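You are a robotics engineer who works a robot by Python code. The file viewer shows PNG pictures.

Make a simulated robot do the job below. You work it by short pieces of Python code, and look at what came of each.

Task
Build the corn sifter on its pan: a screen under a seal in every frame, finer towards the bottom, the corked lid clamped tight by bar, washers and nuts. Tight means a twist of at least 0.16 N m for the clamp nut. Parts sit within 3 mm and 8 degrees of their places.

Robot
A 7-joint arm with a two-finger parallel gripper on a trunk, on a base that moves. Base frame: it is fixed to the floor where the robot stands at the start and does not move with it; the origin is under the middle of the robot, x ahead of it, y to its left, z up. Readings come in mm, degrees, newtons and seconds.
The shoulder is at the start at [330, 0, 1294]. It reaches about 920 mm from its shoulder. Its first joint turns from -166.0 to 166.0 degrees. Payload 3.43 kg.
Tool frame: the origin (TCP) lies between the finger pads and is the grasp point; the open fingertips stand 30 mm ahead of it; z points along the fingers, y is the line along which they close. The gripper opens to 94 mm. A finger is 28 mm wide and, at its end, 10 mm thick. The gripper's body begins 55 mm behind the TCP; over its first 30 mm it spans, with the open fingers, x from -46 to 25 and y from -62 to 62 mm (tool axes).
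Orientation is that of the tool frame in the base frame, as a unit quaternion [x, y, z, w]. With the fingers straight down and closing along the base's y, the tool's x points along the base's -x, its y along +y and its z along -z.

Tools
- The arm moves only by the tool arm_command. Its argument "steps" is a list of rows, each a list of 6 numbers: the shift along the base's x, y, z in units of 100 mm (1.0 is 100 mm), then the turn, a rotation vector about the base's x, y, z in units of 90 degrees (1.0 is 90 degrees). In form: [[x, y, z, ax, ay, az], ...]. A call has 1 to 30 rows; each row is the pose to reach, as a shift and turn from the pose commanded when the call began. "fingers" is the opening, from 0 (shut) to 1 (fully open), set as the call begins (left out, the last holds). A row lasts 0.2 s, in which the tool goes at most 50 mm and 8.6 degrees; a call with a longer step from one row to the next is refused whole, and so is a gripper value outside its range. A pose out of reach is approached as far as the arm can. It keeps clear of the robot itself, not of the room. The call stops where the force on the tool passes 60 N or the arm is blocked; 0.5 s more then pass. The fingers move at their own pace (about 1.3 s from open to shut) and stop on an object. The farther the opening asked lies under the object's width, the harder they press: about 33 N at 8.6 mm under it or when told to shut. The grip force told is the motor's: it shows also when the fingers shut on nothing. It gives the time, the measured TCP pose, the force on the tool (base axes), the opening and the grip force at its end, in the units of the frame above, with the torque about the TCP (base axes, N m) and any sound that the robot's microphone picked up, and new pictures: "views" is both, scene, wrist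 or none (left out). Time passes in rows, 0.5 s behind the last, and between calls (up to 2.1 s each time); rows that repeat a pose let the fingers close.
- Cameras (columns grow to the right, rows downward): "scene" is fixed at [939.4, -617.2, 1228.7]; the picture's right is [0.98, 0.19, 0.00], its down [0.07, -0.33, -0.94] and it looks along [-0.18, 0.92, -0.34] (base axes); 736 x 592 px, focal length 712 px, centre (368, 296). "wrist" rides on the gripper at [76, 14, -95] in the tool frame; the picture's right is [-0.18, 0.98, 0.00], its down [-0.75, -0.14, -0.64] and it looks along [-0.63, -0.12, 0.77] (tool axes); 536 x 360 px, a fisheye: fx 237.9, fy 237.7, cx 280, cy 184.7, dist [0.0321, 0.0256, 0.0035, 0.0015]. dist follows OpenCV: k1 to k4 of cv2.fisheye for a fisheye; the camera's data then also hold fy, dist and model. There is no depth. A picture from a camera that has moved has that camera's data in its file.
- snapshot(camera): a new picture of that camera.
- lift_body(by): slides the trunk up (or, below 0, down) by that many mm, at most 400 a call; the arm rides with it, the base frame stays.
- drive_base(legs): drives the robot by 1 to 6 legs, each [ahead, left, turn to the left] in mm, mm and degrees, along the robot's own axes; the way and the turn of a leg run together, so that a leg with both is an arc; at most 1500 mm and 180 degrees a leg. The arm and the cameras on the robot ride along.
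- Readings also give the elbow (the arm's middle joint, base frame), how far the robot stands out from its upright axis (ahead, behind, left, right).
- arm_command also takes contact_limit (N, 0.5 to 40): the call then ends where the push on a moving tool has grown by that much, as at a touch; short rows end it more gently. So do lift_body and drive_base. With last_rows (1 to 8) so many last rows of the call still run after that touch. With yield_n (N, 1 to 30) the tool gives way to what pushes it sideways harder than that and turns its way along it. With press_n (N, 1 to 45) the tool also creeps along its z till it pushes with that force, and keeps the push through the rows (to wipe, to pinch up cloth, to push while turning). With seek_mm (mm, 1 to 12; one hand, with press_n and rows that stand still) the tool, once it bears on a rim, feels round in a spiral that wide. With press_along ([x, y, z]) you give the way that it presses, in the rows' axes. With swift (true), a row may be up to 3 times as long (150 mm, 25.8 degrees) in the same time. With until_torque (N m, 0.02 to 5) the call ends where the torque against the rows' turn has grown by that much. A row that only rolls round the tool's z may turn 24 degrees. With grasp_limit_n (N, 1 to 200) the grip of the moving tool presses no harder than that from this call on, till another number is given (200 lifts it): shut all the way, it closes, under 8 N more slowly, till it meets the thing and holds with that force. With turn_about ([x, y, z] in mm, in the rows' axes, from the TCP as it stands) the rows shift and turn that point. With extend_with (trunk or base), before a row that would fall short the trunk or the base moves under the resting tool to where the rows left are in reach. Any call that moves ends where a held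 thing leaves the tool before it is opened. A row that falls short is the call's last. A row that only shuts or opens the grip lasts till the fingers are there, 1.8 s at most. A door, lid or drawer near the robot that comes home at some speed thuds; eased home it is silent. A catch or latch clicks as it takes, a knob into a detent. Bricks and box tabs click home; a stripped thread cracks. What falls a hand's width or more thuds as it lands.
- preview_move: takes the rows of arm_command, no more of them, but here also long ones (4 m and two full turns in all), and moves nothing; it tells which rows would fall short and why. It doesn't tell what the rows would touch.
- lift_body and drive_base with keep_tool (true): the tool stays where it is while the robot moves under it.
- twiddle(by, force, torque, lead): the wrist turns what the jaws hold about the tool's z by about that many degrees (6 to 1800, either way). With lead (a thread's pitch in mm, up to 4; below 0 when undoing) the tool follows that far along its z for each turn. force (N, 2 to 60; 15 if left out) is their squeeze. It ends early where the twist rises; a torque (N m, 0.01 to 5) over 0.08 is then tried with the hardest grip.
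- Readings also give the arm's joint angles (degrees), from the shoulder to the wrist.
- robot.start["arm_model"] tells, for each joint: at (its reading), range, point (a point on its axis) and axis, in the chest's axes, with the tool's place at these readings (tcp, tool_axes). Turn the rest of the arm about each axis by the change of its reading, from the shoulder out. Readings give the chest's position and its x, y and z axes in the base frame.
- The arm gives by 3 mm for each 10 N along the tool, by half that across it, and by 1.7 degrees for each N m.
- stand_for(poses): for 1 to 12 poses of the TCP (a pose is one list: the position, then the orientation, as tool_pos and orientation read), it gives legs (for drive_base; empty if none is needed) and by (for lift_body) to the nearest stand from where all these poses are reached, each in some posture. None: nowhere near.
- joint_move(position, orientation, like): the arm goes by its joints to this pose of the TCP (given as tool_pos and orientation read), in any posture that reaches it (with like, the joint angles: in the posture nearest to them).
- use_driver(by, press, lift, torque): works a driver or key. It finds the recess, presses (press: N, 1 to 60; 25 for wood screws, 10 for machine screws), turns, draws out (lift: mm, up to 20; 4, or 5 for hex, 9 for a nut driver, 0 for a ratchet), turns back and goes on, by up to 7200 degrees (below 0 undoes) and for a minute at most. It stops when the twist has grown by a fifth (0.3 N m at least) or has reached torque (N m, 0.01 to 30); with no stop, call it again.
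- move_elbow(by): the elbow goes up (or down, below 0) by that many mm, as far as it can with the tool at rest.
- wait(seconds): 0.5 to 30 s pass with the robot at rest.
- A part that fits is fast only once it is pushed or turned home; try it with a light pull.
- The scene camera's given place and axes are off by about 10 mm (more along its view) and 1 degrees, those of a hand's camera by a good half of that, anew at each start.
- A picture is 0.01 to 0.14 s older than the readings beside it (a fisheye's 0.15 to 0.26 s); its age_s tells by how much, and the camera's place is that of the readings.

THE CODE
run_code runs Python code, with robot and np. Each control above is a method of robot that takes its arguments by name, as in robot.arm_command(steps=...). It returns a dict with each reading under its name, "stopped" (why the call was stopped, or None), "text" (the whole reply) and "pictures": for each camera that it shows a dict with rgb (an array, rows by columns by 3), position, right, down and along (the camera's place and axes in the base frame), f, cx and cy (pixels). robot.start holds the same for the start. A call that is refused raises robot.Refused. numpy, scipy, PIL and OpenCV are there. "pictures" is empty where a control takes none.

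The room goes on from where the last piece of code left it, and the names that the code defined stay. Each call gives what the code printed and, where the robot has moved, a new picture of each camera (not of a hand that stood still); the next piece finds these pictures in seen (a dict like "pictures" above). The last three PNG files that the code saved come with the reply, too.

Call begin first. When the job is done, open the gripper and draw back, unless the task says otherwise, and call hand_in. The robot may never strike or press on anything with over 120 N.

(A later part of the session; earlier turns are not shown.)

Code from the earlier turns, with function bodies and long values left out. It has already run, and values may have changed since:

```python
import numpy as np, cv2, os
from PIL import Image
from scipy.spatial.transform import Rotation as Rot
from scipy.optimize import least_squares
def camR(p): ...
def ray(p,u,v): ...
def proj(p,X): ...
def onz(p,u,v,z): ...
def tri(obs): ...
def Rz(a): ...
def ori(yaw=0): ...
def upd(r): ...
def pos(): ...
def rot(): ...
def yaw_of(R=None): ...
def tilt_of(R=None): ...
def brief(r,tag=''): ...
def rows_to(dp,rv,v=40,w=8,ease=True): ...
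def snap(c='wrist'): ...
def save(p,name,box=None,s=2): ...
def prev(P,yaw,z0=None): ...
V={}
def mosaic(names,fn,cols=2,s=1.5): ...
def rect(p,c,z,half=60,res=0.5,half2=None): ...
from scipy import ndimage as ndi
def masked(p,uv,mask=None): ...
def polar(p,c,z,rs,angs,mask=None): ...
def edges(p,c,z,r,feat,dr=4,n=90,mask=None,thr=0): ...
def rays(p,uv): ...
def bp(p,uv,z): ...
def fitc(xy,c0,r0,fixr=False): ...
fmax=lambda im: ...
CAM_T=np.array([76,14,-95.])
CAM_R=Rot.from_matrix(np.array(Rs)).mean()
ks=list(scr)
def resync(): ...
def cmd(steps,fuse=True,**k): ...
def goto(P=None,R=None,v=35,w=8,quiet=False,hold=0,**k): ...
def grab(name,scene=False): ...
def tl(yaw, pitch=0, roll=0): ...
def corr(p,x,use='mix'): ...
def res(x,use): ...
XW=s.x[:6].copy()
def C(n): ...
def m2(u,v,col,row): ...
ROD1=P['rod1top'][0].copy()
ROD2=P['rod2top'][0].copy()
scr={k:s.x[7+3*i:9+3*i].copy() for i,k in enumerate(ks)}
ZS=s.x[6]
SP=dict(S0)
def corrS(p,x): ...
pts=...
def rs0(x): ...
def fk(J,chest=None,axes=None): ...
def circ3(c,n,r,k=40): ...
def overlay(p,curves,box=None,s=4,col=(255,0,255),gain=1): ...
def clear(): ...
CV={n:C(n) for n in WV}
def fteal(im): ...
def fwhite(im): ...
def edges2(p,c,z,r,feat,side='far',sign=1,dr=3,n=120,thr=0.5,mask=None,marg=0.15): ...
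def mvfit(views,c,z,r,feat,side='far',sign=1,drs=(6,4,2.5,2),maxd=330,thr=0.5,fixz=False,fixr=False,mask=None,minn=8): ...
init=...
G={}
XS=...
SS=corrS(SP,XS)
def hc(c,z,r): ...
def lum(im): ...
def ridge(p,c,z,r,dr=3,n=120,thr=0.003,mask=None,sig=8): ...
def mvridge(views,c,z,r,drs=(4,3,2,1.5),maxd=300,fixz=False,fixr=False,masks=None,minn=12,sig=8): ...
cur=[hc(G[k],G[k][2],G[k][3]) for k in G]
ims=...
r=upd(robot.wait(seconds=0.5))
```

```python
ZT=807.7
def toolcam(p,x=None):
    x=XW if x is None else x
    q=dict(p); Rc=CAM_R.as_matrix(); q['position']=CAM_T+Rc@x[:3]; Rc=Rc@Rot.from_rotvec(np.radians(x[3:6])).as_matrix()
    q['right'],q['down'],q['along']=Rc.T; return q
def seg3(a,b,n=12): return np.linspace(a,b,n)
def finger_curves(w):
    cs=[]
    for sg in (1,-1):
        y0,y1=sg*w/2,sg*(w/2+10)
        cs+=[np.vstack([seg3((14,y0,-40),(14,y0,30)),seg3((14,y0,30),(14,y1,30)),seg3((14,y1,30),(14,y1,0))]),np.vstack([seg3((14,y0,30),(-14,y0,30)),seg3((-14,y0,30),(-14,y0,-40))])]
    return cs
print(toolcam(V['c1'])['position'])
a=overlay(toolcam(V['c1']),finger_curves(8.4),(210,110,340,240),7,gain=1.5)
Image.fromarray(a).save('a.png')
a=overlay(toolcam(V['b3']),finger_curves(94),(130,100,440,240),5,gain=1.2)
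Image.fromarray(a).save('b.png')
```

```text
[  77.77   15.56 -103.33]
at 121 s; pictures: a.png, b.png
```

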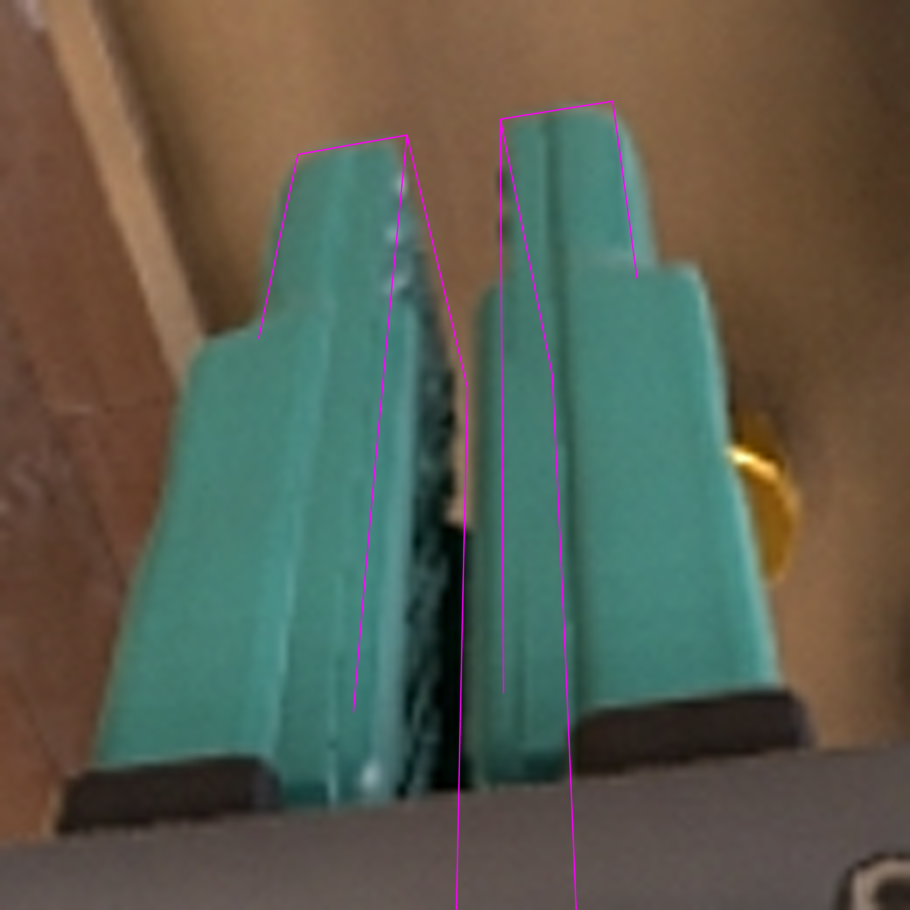

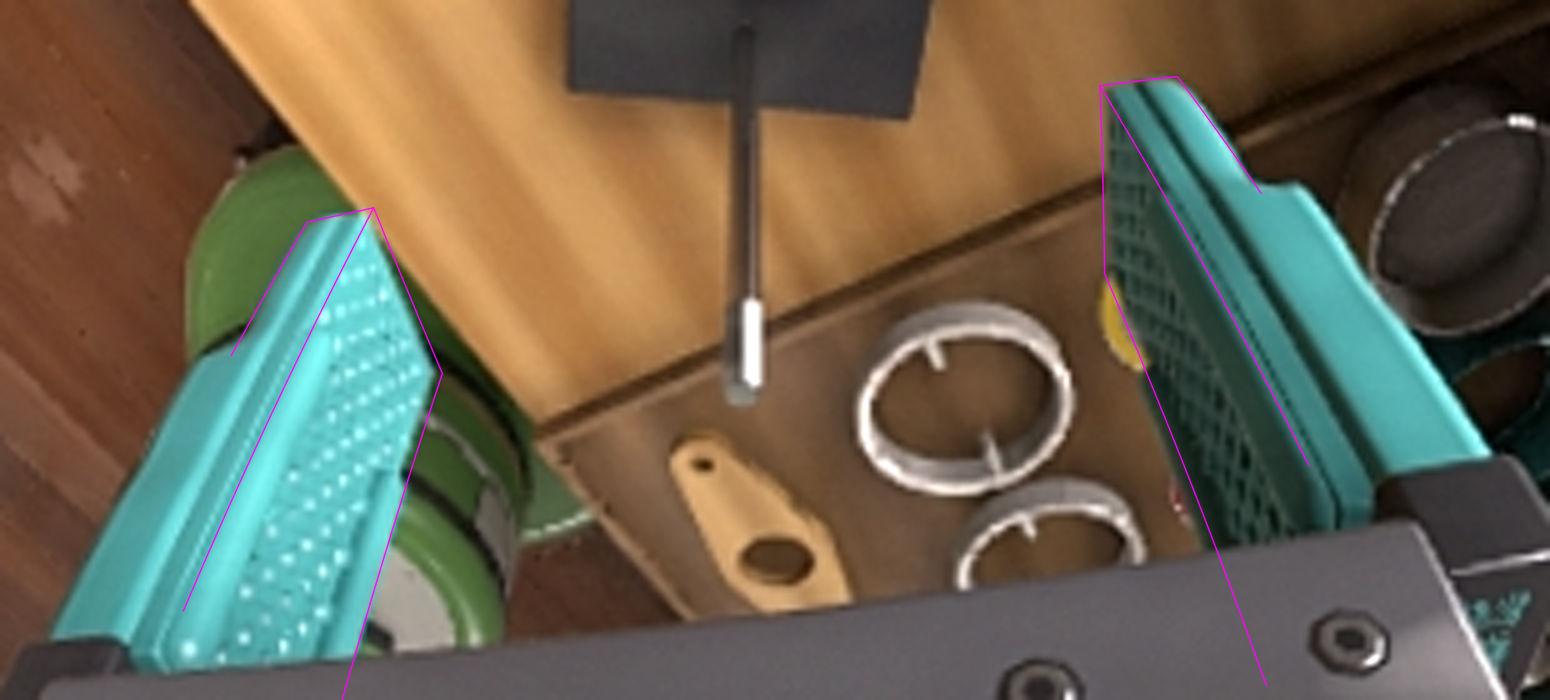

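```python
BODY=np.zeros((360,536),np.uint8)
cv2.fillPoly(BODY,[np.array([(120,230),(250,220),(440,200),(445,270),(475,320),(475,360),(95,360),(100,330),(118,280)])],1)
BODY[(V['v5']['rgb'].max(2)<6)&(V['v7']['rgb'].max(2)<6)]=1
def gmask(w):
    m=BODY.copy(); q=toolcam(V['c1'])
    for sg in (1,-1):
        for (y0,y1,z0,z1) in ((w/2,w/2+12,0,30),(w/2-2,w/2+17,-55,3)):
            P8=np.array([(x,sg*y,z) for x in (-14.5,0,14.5) for y in (y0,y1) for z in np.linspace(z0,z1,4)])
            cv2.fillConvexPoly(m,cv2.convexHull(np.round(proj(q,P8)).astype(np.int32)),1)
    m=cv2.dilate(m,np.ones((5,5),np.uint8)); m[:2]=1;m[:,:2]=1;m[:,-2:]=1;m[-2:]=1
    return m
def ty(yaw): return np.array([-np.sin(np.radians(yaw)),np.cos(np.radians(yaw)),0])
def tx(yaw): return np.array([-np.cos(np.radians(yaw)),-np.sin(np.radians(yaw)),0])
def P3(c,z): return np.array([c[0],c[1],z],float)
def fo(mm): return (mm+0.9)/94
def elbow_up(by=150):
    r=upd(robot.move_elbow(by=by)); return r
goto((720,60,940),-82,quiet=True,fingers=fo(22))
goto((880,380,940),-82,quiet=True); elbow_up(100); print(clear())
gp=P3(G['pan'],0)-45.8*ty(-82)
goto(P3(gp,895),-82,v=20); print(clear())
p=grab('p1',True); q=C(p)
x,e,n=mvridge([q],G['pan'],843.5,46.5,fixz=True,masks=[gmask(p['w'])]); print(x,e)
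Image.fromarray(overlay(q,[hc(G['pan'],843.5,46.5)],(200,40,450,240),4,gain=1.3)).save('a.png')
```

```text
({'wall': 100, 'rod': 202}, [712.7, 495.7, 1403.3], [-24.4, 113.0, 145.0, 101.1, -114.5, -35.6, 55.0])
 t 127.7 pos [935.5, 399.8, 894.5] yaw -81.9 tilt [-0.4  -0.11] F [0.0, -0.5, 0.6] T [-0.02, 0.01, 0.05] w 22.4 gf 0.0   
     err [ 1.33  1.12 -0.5 ] [-0.11  0.4   0.11]
({'wall': 47, 'rod': 186}, [713.0, 523.2, 1311.3], [-27.6, 97.4, 133.2, 84.0, -105.5, -48.9, 59.2])
[979.17 407.01 843.5   44.85] 0.34
at 128 s; pictures: scene, wrist, a.png
```

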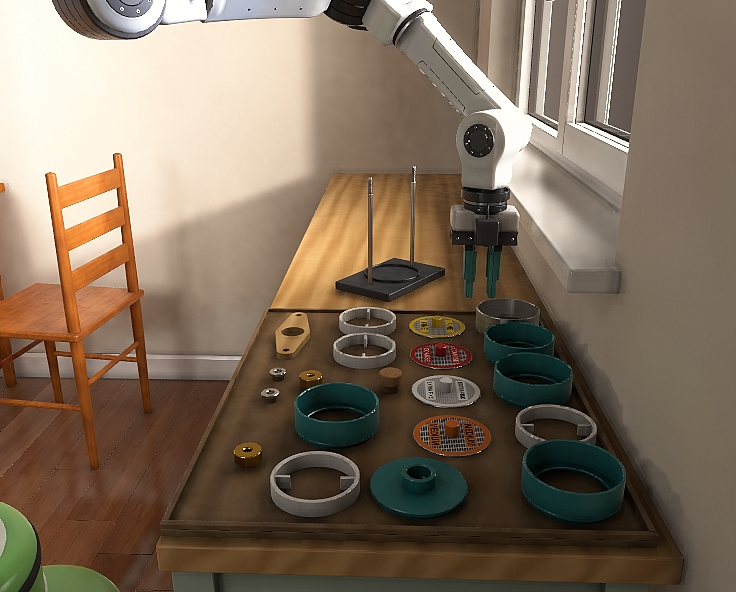

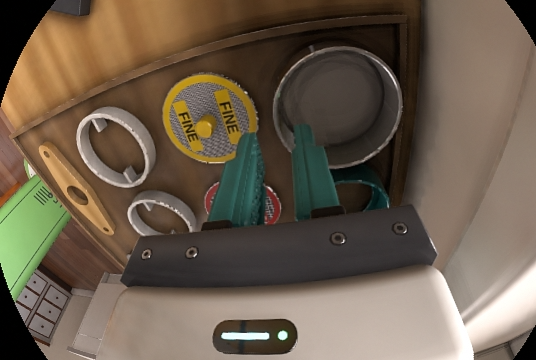

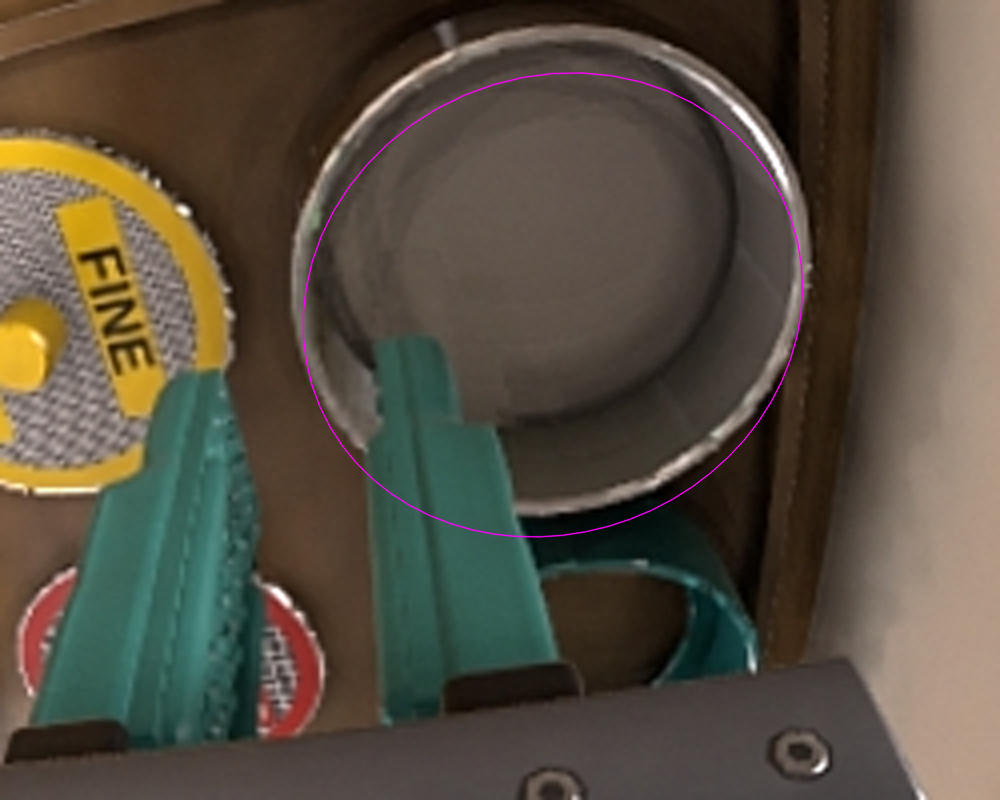

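```python
def fitviews(names,c,z,r,scene=True,**k):
    vs=[C(n) for n in names]; ms=[gmask(V[n]['w']) for n in names]
    if scene is True: vs.append(SS); ms.append(None)
    elif scene: vs.append(corrS(V[scene],XS)); ms.append(None)
    return mvridge(vs,c,z,r,masks=ms,**k)
def showfit(names,curves,c,fn='a.png',half=70,size=500,gain=1.4,cols=3):
    ims=[]
    for n in names:
        q=SS if n=='SS' else (corrS(V[n],XS) if n.endswith('_s') else C(n))
        uv=proj(q,hc(c,c[2],half)); m=(uv.min(0)+uv.max(0))/2; h=int(max(uv.max(0)-uv.min(0))/2)+1
        H,W=q['rgb'].shape[:2]; h=min(h,H//2-1); m=np.clip(m,h,[W-h-1,H-h-1]).astype(int)
        im=overlay(q,curves,(m[0]-h,m[1]-h,m[0]+h,m[1]+h),size/(2*h),gain=gain); ims.append(cv2.resize(im,(size,size)))
    mosaic(ims,fn,min(cols,len(ims)),1)
x,e,n=fitviews(['p1','r4','r5','b2','t3'],(979,411),841,46.5); print(x,e,n); G['pan']=x
showfit(['p1','r4','r5','t3','b2','SS'],[hc(x,x[2],x[3]),hc(x,ZT,48)],x)
showfit(['r4','r6','r3','r7','r8','r1'],[hc(G[k],G[k][2],G[k][3]) for k in ('fA','fC','fD','sB')],G['fC'],'b.png',half=300,size=560)
```

```text
[979.04 411.09 840.57  47.12] 0.33 4
at 128 s; pictures: a.png, b.png
```

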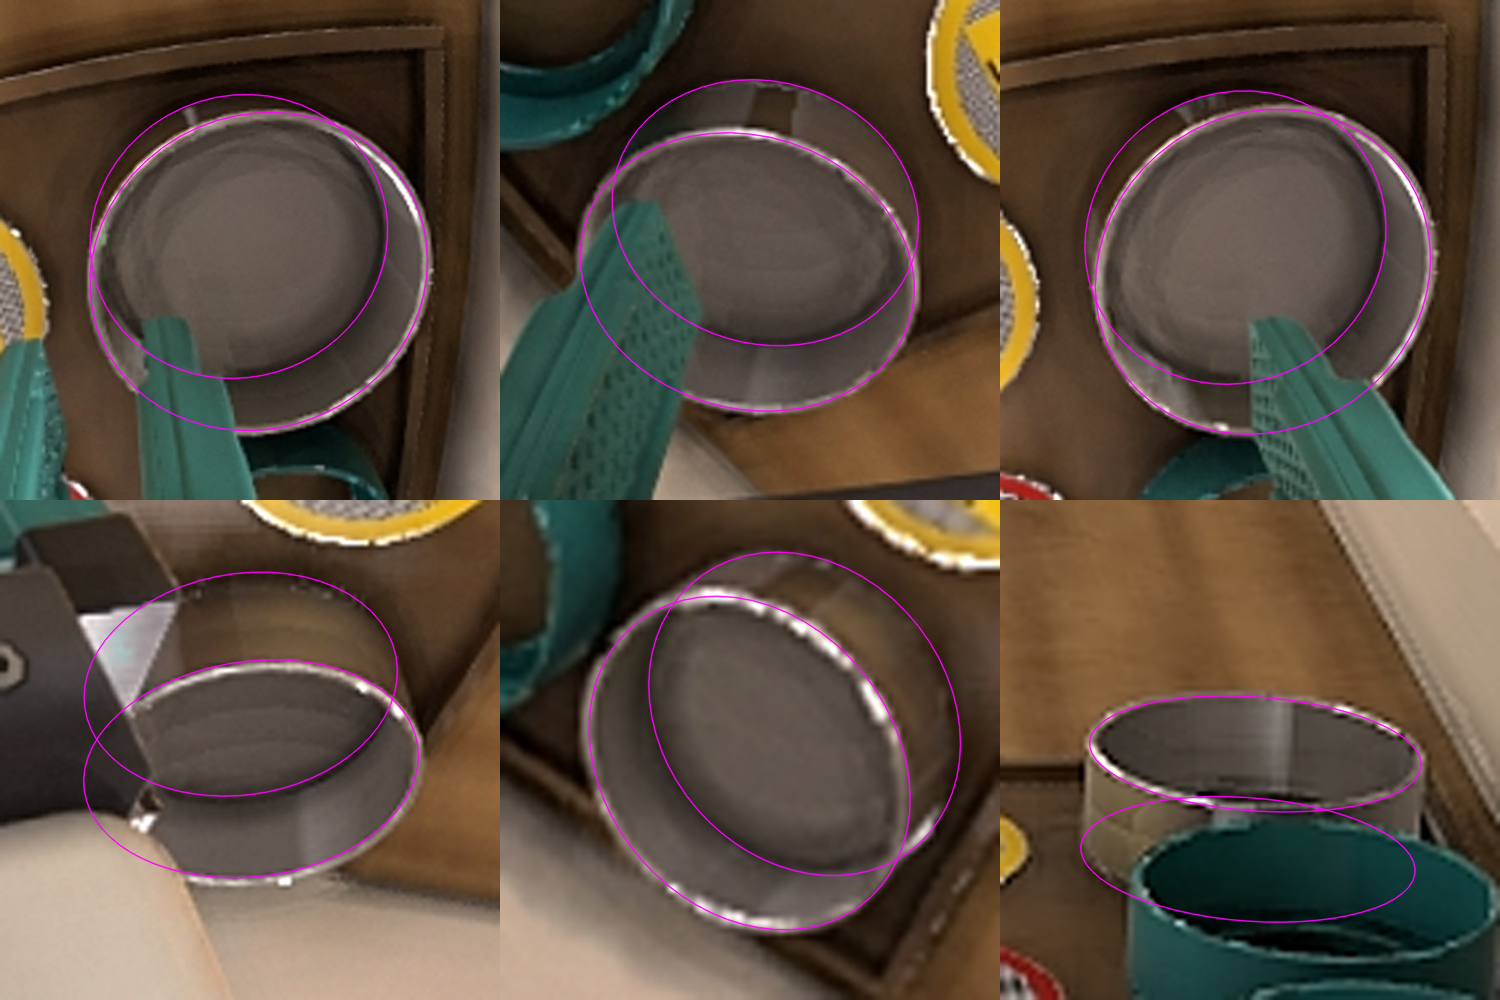

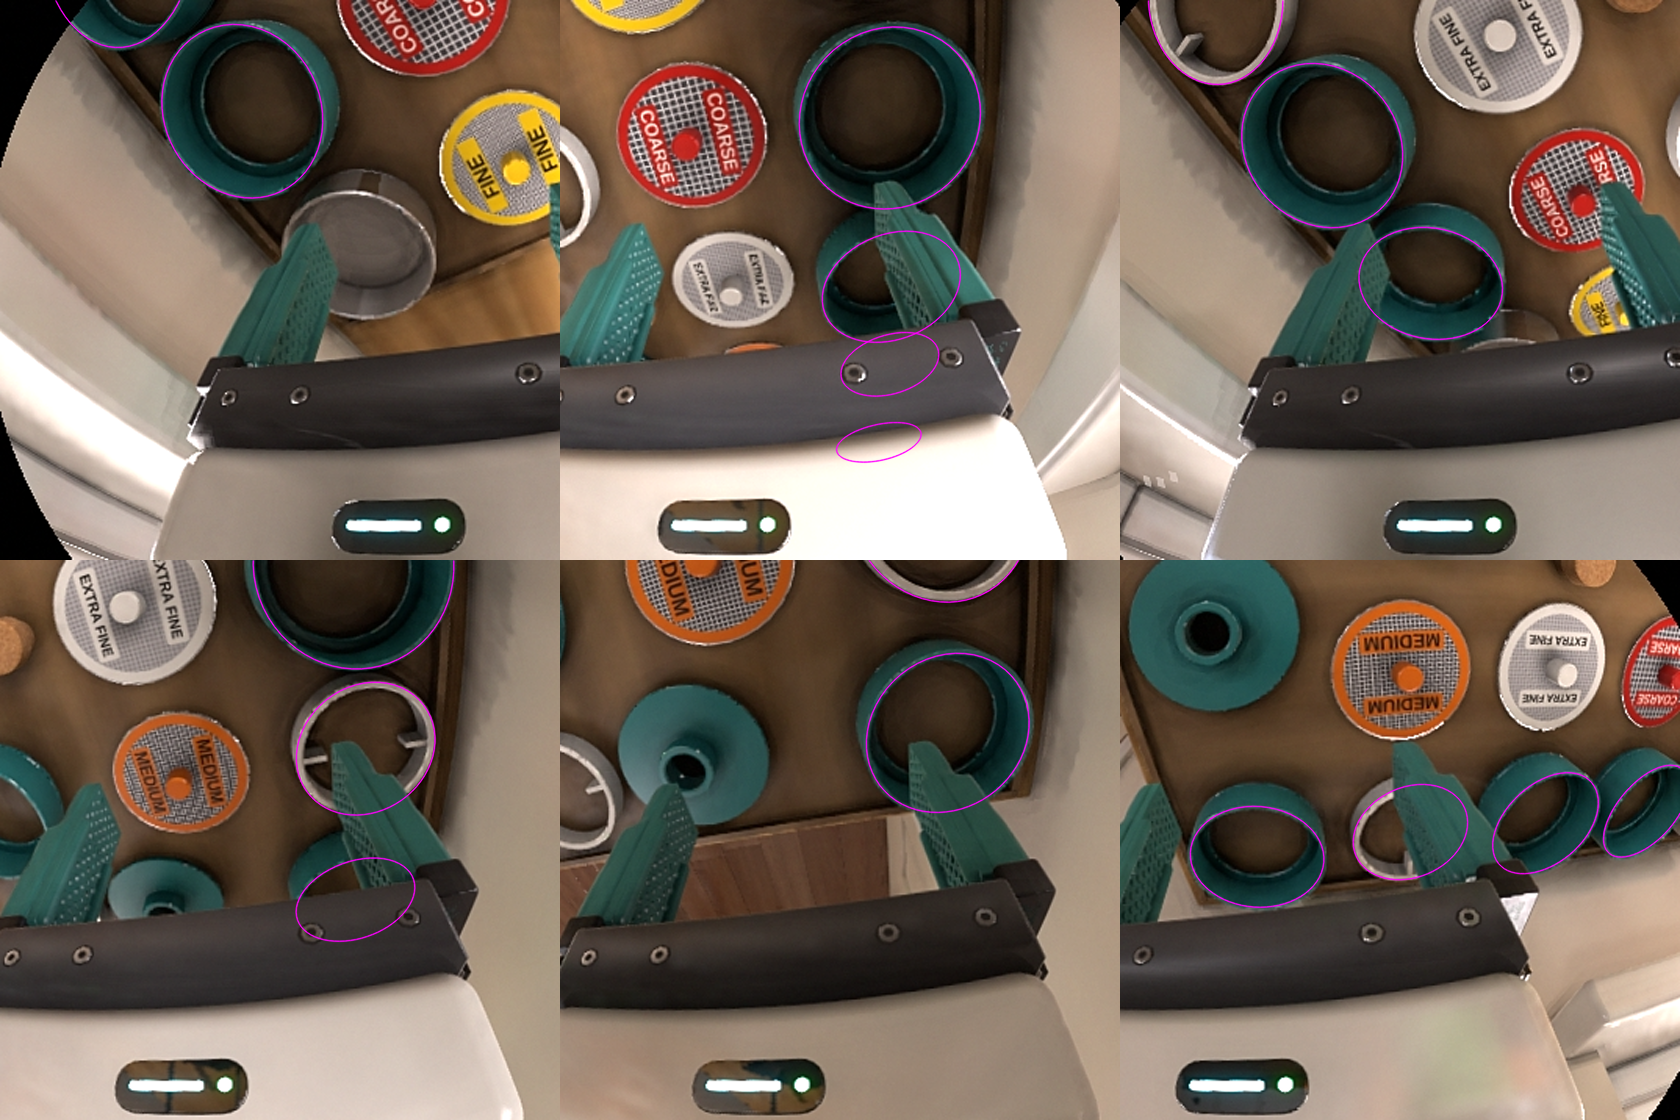

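```python
def grip(f,n=4,**k):
    r=cmd([[0]*6]*n,fingers=f,fuse=False,**k); brief(r,'grip'); return r
gp=P3(G['pan'],0)-46.2*ty(-82)
goto(P3(gp,876),-82,v=15,quiet=True)
r=goto(P3(gp,850),-82,v=4,contact_limit=5); print(clear())
if not r['stopped']:
    grip(0); p=grab('p2',True)
    goto(P3(gp,858),-82,v=3,hold=3); 
    p=grab('p3',True)
    save(V['p3_s'],'a.png',(420,200,580,380),5)
```

```text
t 130.8 pos [934.0, 404.2, 851.1] yaw -82.0 tilt [0.16 0.01] F [0.6, -0.4, 0.2] T [0.03, 0.01, 0.01] w 22.4 gf 0.0   
     err [ 0.71 -0.46  1.1 ] [ 0.01 -0.16  0.03]
({'wall': 48, 'rod': 135}, [696.7, 534.4, 1248.7], [-30.9, 87.5, 126.3, 79.7, -94.4, -53.8, 58.6])
grip t 132.4 pos [933.1, 404.6, 851.2] yaw -81.8 tilt [0. 0.] F [-0.2, 0.3, -0.1] T [0.03, 0.06, 0.02] w 3.9 gf 32.7   
 t 134.2 pos [933.9, 405.2, 859.4] yaw -82.0 tilt [0. 0.] F [-0.7, -0.2, -1.0] T [-0.04, 0.08, 0.03] w 3.9 gf 33.2   
     err [0.61 0.54 1.4 ] [-0.   -0.    0.03]
at 135 s; pictures: scene, wrist, a.png
```

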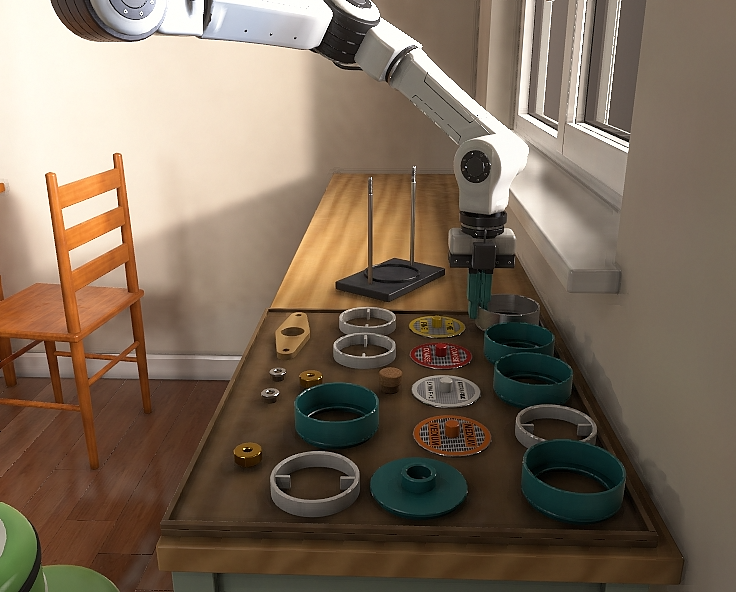

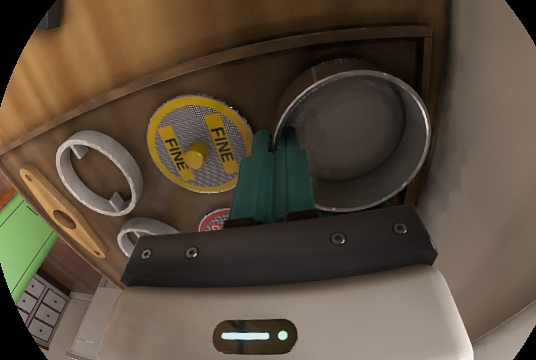

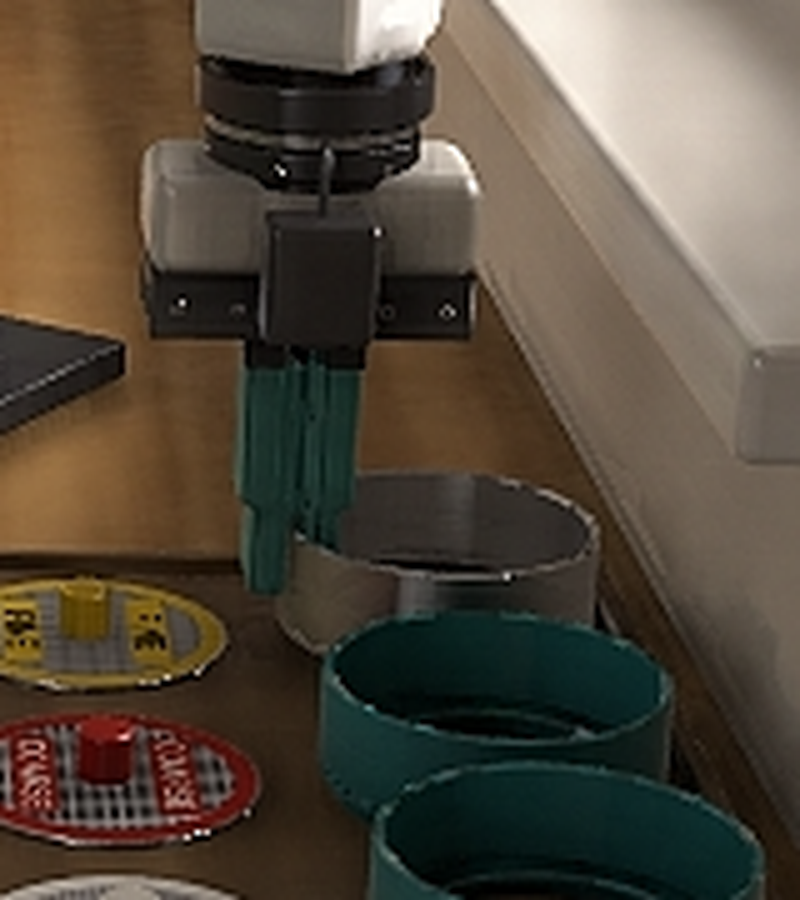

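```python
goto(P3(gp,900),-82,v=15,quiet=True)
goto((860,395,910),-82,v=25,quiet=True)
goto((830,300,960),-82,v=30)
p=grab('p4',True)
def in_tool(n):
    """camera of view n expressed in the tool frame"""
    p=V[n]
    if not n.endswith('_s'): return toolcam(p)
    q=corrS(p,XS); R=Rot.concatenate([Rot.from_quat(p['tq']),Rot.from_quat(p['cq'])]).mean().inv(); t=(p['tp']+p['cp'])/2
    q['position']=R.apply(q['position']-t)
    for k in ('right','down','along'): q[k]=R.apply(q[k])
    return q
def xform(q,c,tilt):
    """express camera q in the frame of a ring at c with tilt (deg about x,y)"""
    R=Rot.from_rotvec(np.radians([tilt[0],tilt[1],0])).inv(); o=dict(q); o['position']=R.apply(q['position']-c)
    for k in ('right','down','along'): o[k]=R.apply(q[k])
    return o
def ringfit(cams,masks,c,r,finder,drs=(4,3,2,1.5),fixr=True,tiltsig=3.0,zsig=None,tilt=(0,0)):
    x=np.r_[c,tilt,r].astype(float); z0=c[2]
    for dr in drs:
        E=[]
        for q,m in zip(cams,masks):
            e=finder(xform(q,x[:3],x[3:5]),(0,0),0,x[5],dr,mask=m)
            if len(e)>5: E.append((q,e))
        def f(y):
            o=[]
            for q,e in E:
                qq=xform(q,y[:3],y[3:5]); X=bp(qq,e,0); rr=r if fixr else y[5]
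                a=np.arctan2(X[:,1],X[:,0]); Y=np.stack([rr*np.cos(a),rr*np.sin(a),0*a],1); Y2=np.stack([rr*np.cos(a+.01),rr*np.sin(a+.01),0*a],1)
                u=proj(qq,Y); t=proj(qq,Y2)-u; t/=np.linalg.norm(t,axis=1)[:,None]; d=e-u
                o.append(d[:,0]*t[:,1]-d[:,1]*t[:,0])
            o.append(y[3:5]/tiltsig*0.5)
            if zsig: o.append([(y[2]-z0)/zsig*0.5]*8)
            return np.concatenate(o)
        s_=least_squares(f,x,loss='cauchy',f_scale=0.6); x=s_.x
        if fixr: x[5]=r
    return x,round(float(np.median(abs(s_.fun))),2),[len(e) for q,e in E]
def ringcurve(x,dz=0,r=None):
    n=Rot.from_rotvec(np.radians([x[3],x[4],0])).apply([0,0,1]); return circ3(x[:3]+n*dz,n,r or x[5],60)
def showheld(n,curves,c,fn='a.png',half=70,gain=1.4,size=700):
    ims=[]
    for nn in (n,n+'_s'):
        q=in_tool(nn); uv=proj(q,hc(c,c[2]+10,half)); m=(uv.min(0)+uv.max(0))/2; h=int(max(uv.max(0)-uv.min(0))/2)+1
        H,W=q['rgb'].shape[:2]; h=min(h,H//2-1); m=np.clip(m,h,[W-h-1,H-h-1]).astype(int)
        ims.append(cv2.resize(overlay(q,curves,(m[0]-h,m[1]-h,m[0]+h,m[1]+h),size/(2*h),gain=gain),(size,size)))
    mosaic(ims,fn,2,1)
for n in ('p2','p3','p4'):
    for cams in ([n],[n,n+'_s']):
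        x,e,k=ringfit([in_tool(c) for c in cams],[gmask(3.9),None],(0,46,10),47,ridge); print(n,len(cams),x,e,k)
showheld('p4',[ringcurve(x),ringcurve(x,33,48.5)],x)
```

```text
t 138.1 pos [829.1, 300.2, 960.1] yaw -82.0 tilt [0.08 0.09] F [0.4, 0.3, -1.9] T [-0.03, 0.07, 0.0] w 3.9 gf 32.9   
     err [-0.9  0.2  0.1] [ 0.09 -0.08  0.03]
p2 1 [ 1.14 44.05  6.95  3.46 -1.34 47.  ] 0.3 [67]
p2 2 [ 0.02 44.99 10.38  1.07 -2.17 47.  ] 0.23 [68, 55]
p3 1 [ 0.16 44.65  9.46  1.42 -2.3  47.  ] 0.21 [66]
p3 2 [ 0.21 44.78  9.84  1.15 -1.57 47.  ] 0.24 [67, 56]
p4 1 [ 0.67 45.29  9.9  -0.79 -0.67 47.  ] 0.14 [58]
p4 2 [ 0.63 45.58 10.24 -0.52 -1.2  47.  ] 0.23 [63, 45]
at 139 s; pictures: scene, wrist, a.png
```

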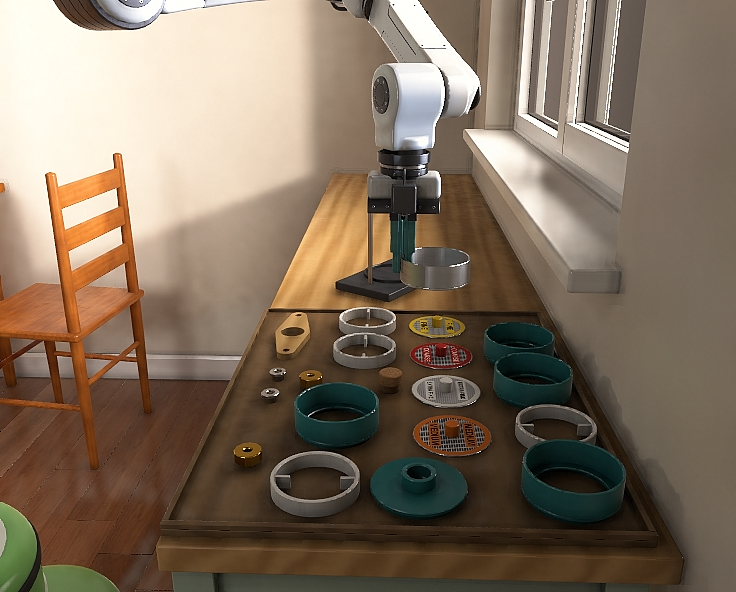

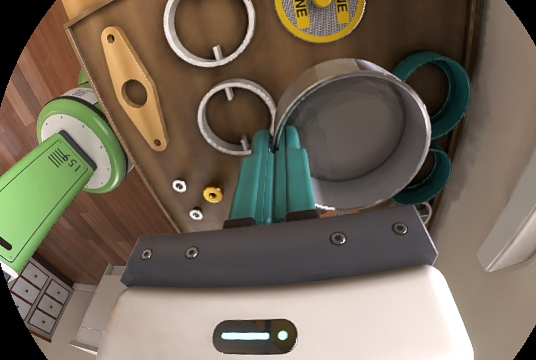

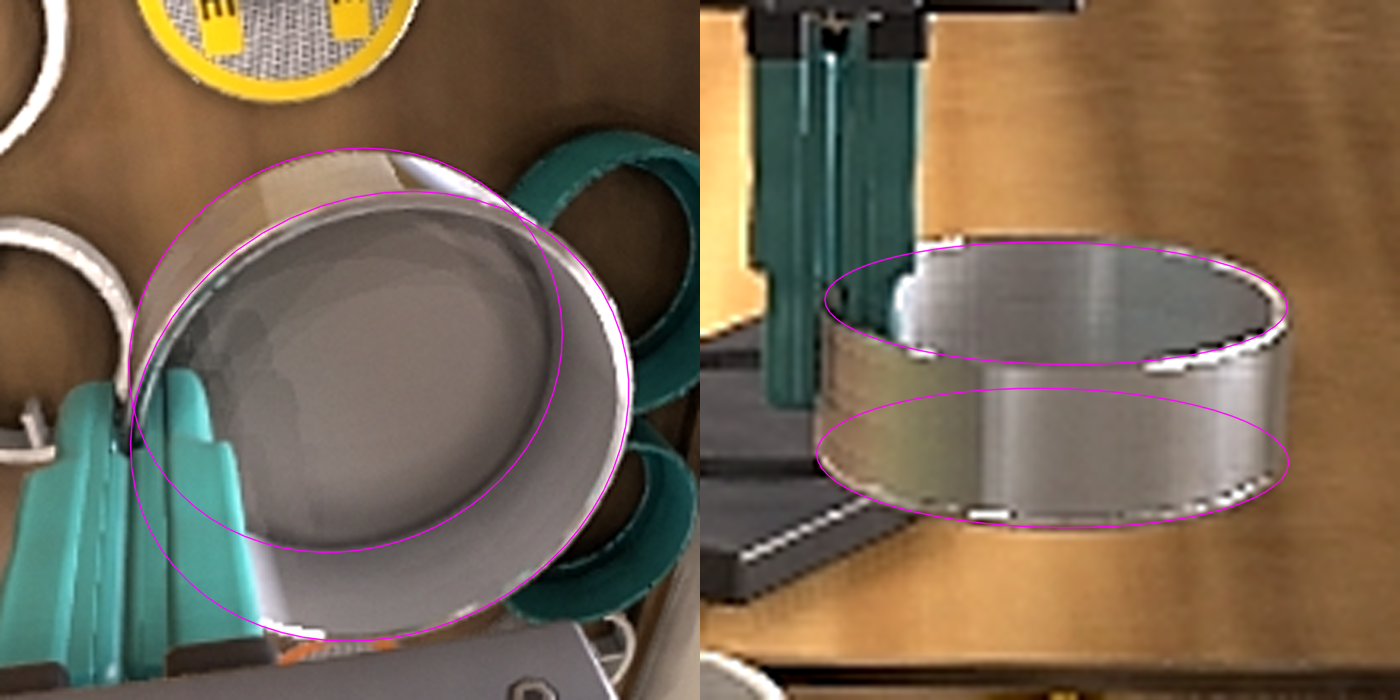

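```python
x,e,n=fitviews(['b1','b2','b3','b4'],(767,619.7),820,52,scene=False,maxd=450,sig=10); print(x,e,n)
ST=(ROD1+ROD2)/2; print(ST)
YS=-103
def tcp_for(c,off,yaw,z): return P3(c,z)-off[0]*tx(yaw)-off[1]*ty(yaw)
off=(0.3,45.4)
goto((800,380,1080),YS,quiet=True); print(clear())
goto(tcp_for(ST,off,YS,1080),YS); print(clear())
goto(tcp_for(ST,off,YS,1010),YS,v=15); print(clear())
p=grab('p5',True)
```

```text
[767.74 619.22 822.66  50.78] 0.25 4
[ 767.05  619.74 1007.95]
({'wall': 170, 'rod': 215}, [558.5, 603.0, 1251.8], [-56.4, 82.3, 86.9, 120.1, -84.9, -96.4, 64.5])
 t 143.5 pos [721.2, 628.9, 1080.5] yaw -102.8 tilt [-0.16  0.02] F [0.0, -0.1, -1.5] T [0.01, 0.06, -0.01] w 3.9 gf 33.5   
     err [-1.55 -0.76  0.5 ] [0.02 0.16 0.25]
({'wall': 275, 'rod': 243}, [395.9, 611.4, 1247.9], [-81.9, 81.4, 83.6, 99.4, -82.3, -97.7, 111.2])
 t 144.9 pos [723.1, 629.6, 1009.9] yaw -102.8 tilt [-0.16  0.02] F [-0.3, 0.0, -1.2] T [0.01, 0.02, -0.01] w 3.9 gf 33.2   
     err [ 0.35 -0.06 -0.1 ] [0.02 0.16 0.25]
({'wall': 276, 'rod': 174}, [393.4, 602.6, 1206.0], [-82.4, 75.3, 88.7, 98.0, -75.5, -93.3, 112.8])
at 145 s; pictures: scene, wrist
```

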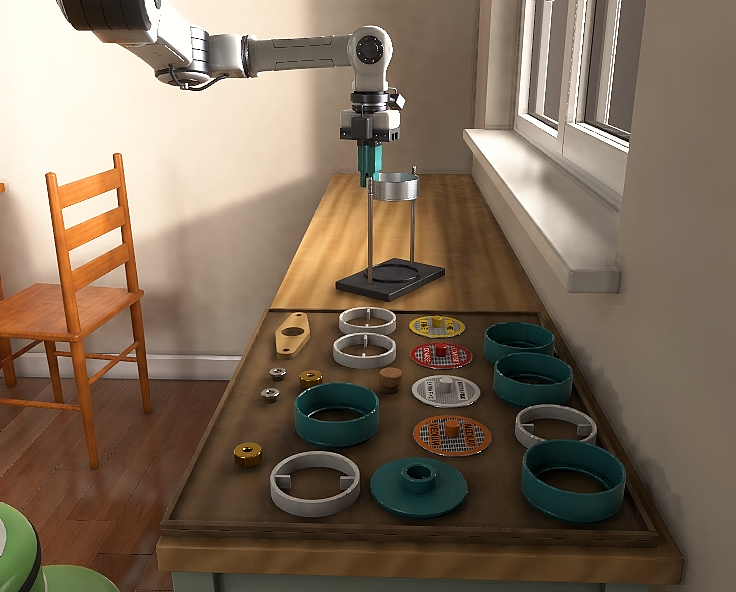

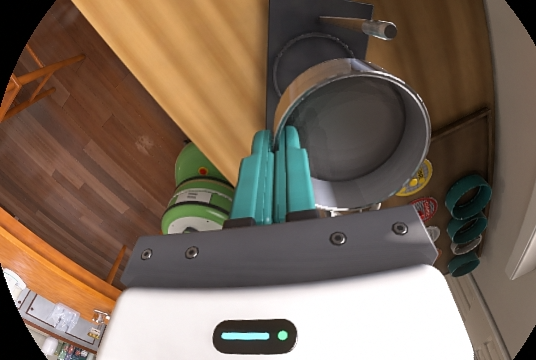

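```python
r=goto(tcp_for(ST,off,YS,945),YS,v=5,contact_limit=4); p=grab('p6',True); print(clear())
if not r['stopped']:
    r=goto(tcp_for(ST,off,YS,874),YS,v=5,contact_limit=4); p=grab('p7',True); print(clear())
cur=[hc(ST,822.5,50),hc(ST,822.5,53),ROD2[None],ROD1[None],hc(ROD2,1008,4),hc(ROD2,818,4)]
ims=[overlay(C(n),cur,(240,0,460,220),3.5,gain=1.3) for n in ('p6','p7')]
mosaic(ims,'a.png',2,1)
Image.fromarray(overlay(corrS(V['p7_s'],XS),[],(310,80,470,310),4)).save('b.png')
```

```text
t 149.0 pos [722.4, 629.6, 944.8] yaw -102.9 tilt [-0.09 -0.07] F [-0.4, 0.2, -2.2] T [-0.02, 0.04, 0.0] w 3.9 gf 32.7   
     err [-0.35 -0.06 -0.2 ] [-0.07  0.09  0.09]
({'wall': 279, 'rod': 116}, [397.0, 593.6, 1173.8], [-82.6, 71.2, 93.7, 94.9, -70.8, -88.2, 114.6])
 t 153.0 pos [723.0, 629.5, 873.4] yaw -102.9 tilt [-0.09 -0.07] F [0.5, 0.5, -0.9] T [0.02, 0.06, -0.02] w 3.9 gf 32.4   
     err [ 0.25 -0.16 -0.6 ] [-0.07  0.09  0.09]
({'wall': 284, 'rod': 57}, [404.7, 576.6, 1136.7], [-82.3, 65.5, 97.8, 89.3, -65.3, -82.7, 117.5])
at 153 s; pictures: scene, wrist, a.png, b.png
```

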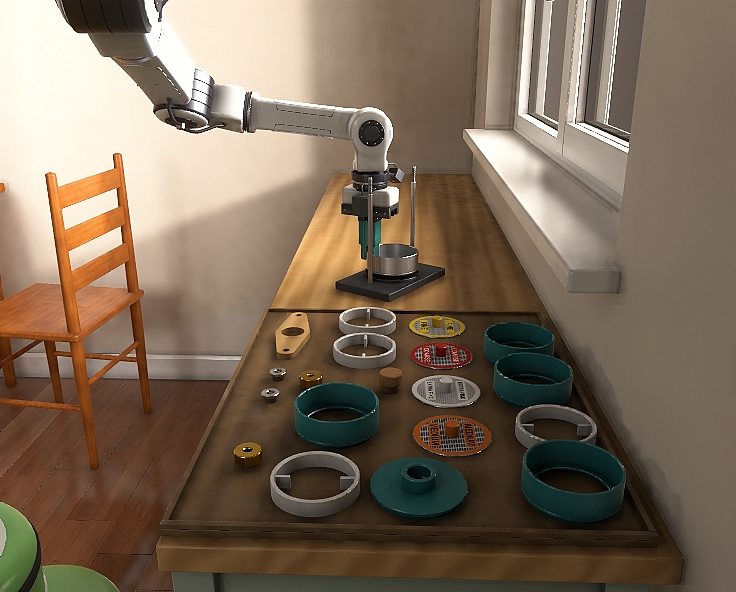

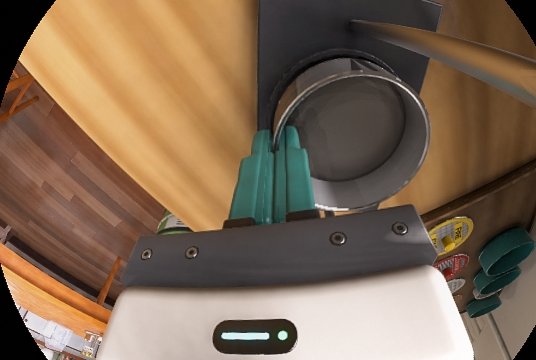

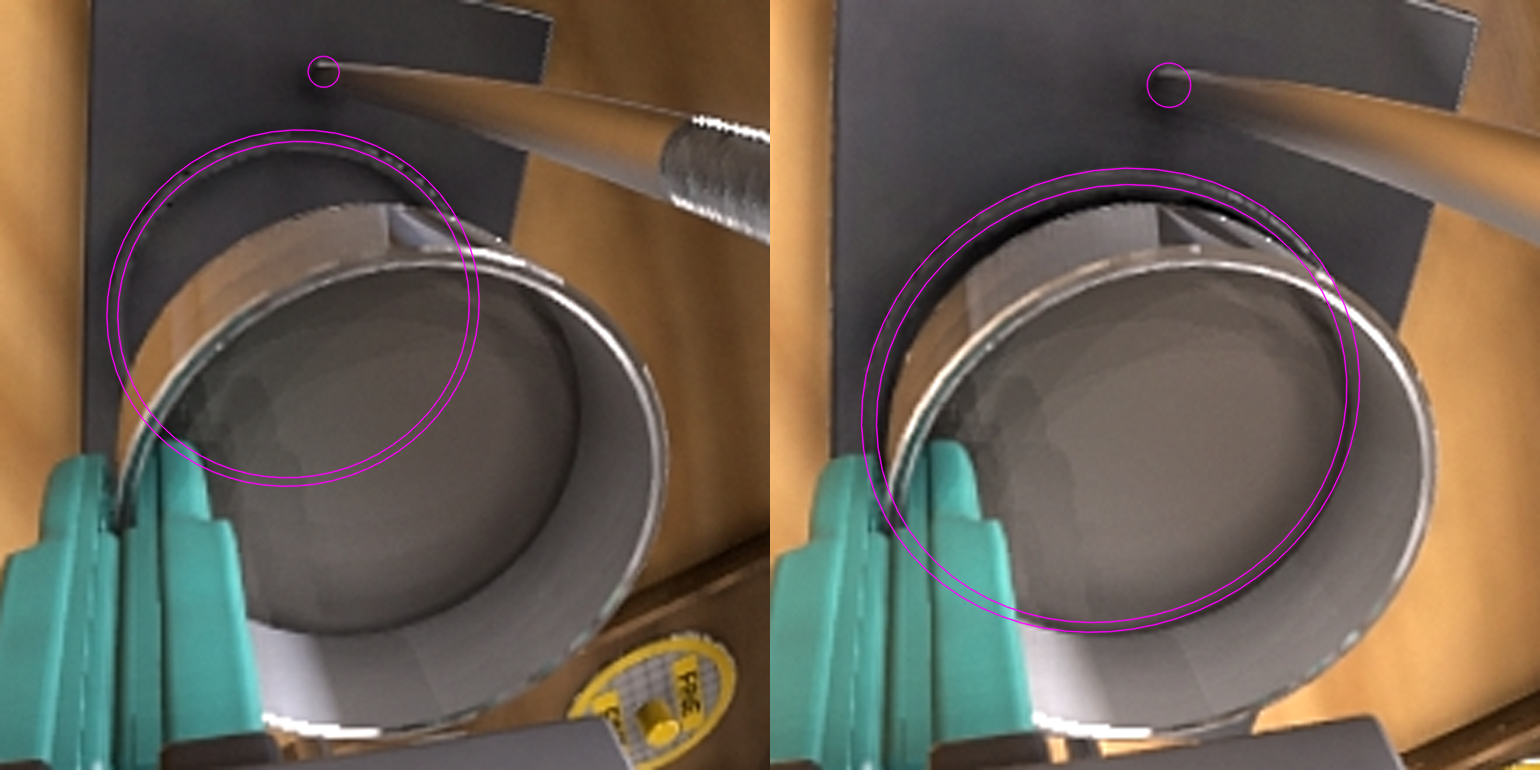

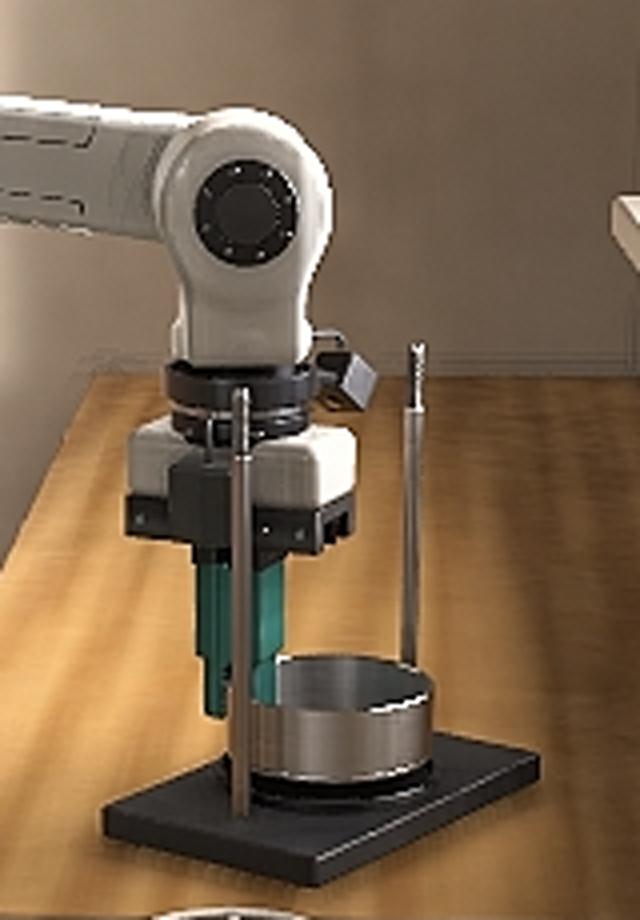

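```python
ST=np.array([767.4,619.5,0])
goto(tcp_for(ST,off,YS,870),YS,v=3,quiet=True)
r=goto(tcp_for(ST,off,YS,854),YS,v=0.8,contact_limit=5)
r=upd(robot.wait(seconds=0.6)); brief(r)
p=grab('p8',True)
Image.fromarray(overlay(C('p8'),[],(240,0,460,220),4,gain=1.6)).save('a.png')
Image.fromarray(overlay(corrS(V['p8_s'],XS),[],(330,220,450,310),8,gain=1.5)).save('b.png')
```

```text
t 157.7 pos [722.9, 629.8, 862.5] yaw -102.9 tilt [-0.09 -0.07] F [0.7, -0.3, -1.1] T [0.06, 0.05, -0.03] w 3.9 gf 33.1 STOP stopped in row 16: the force on the tool changed by as much as was asked; the commanded pose now lies on the row's line, as far along as the tool got 
 t 158.3 pos [722.9, 629.9, 862.5] yaw -102.9 tilt [-0.09 -0.07] F [0.0, -0.1, -1.3] T [0.05, 0.06, 0.01] w 3.9 gf 33.4
at 159 s; pictures: scene, wrist, a.png, b.png
```

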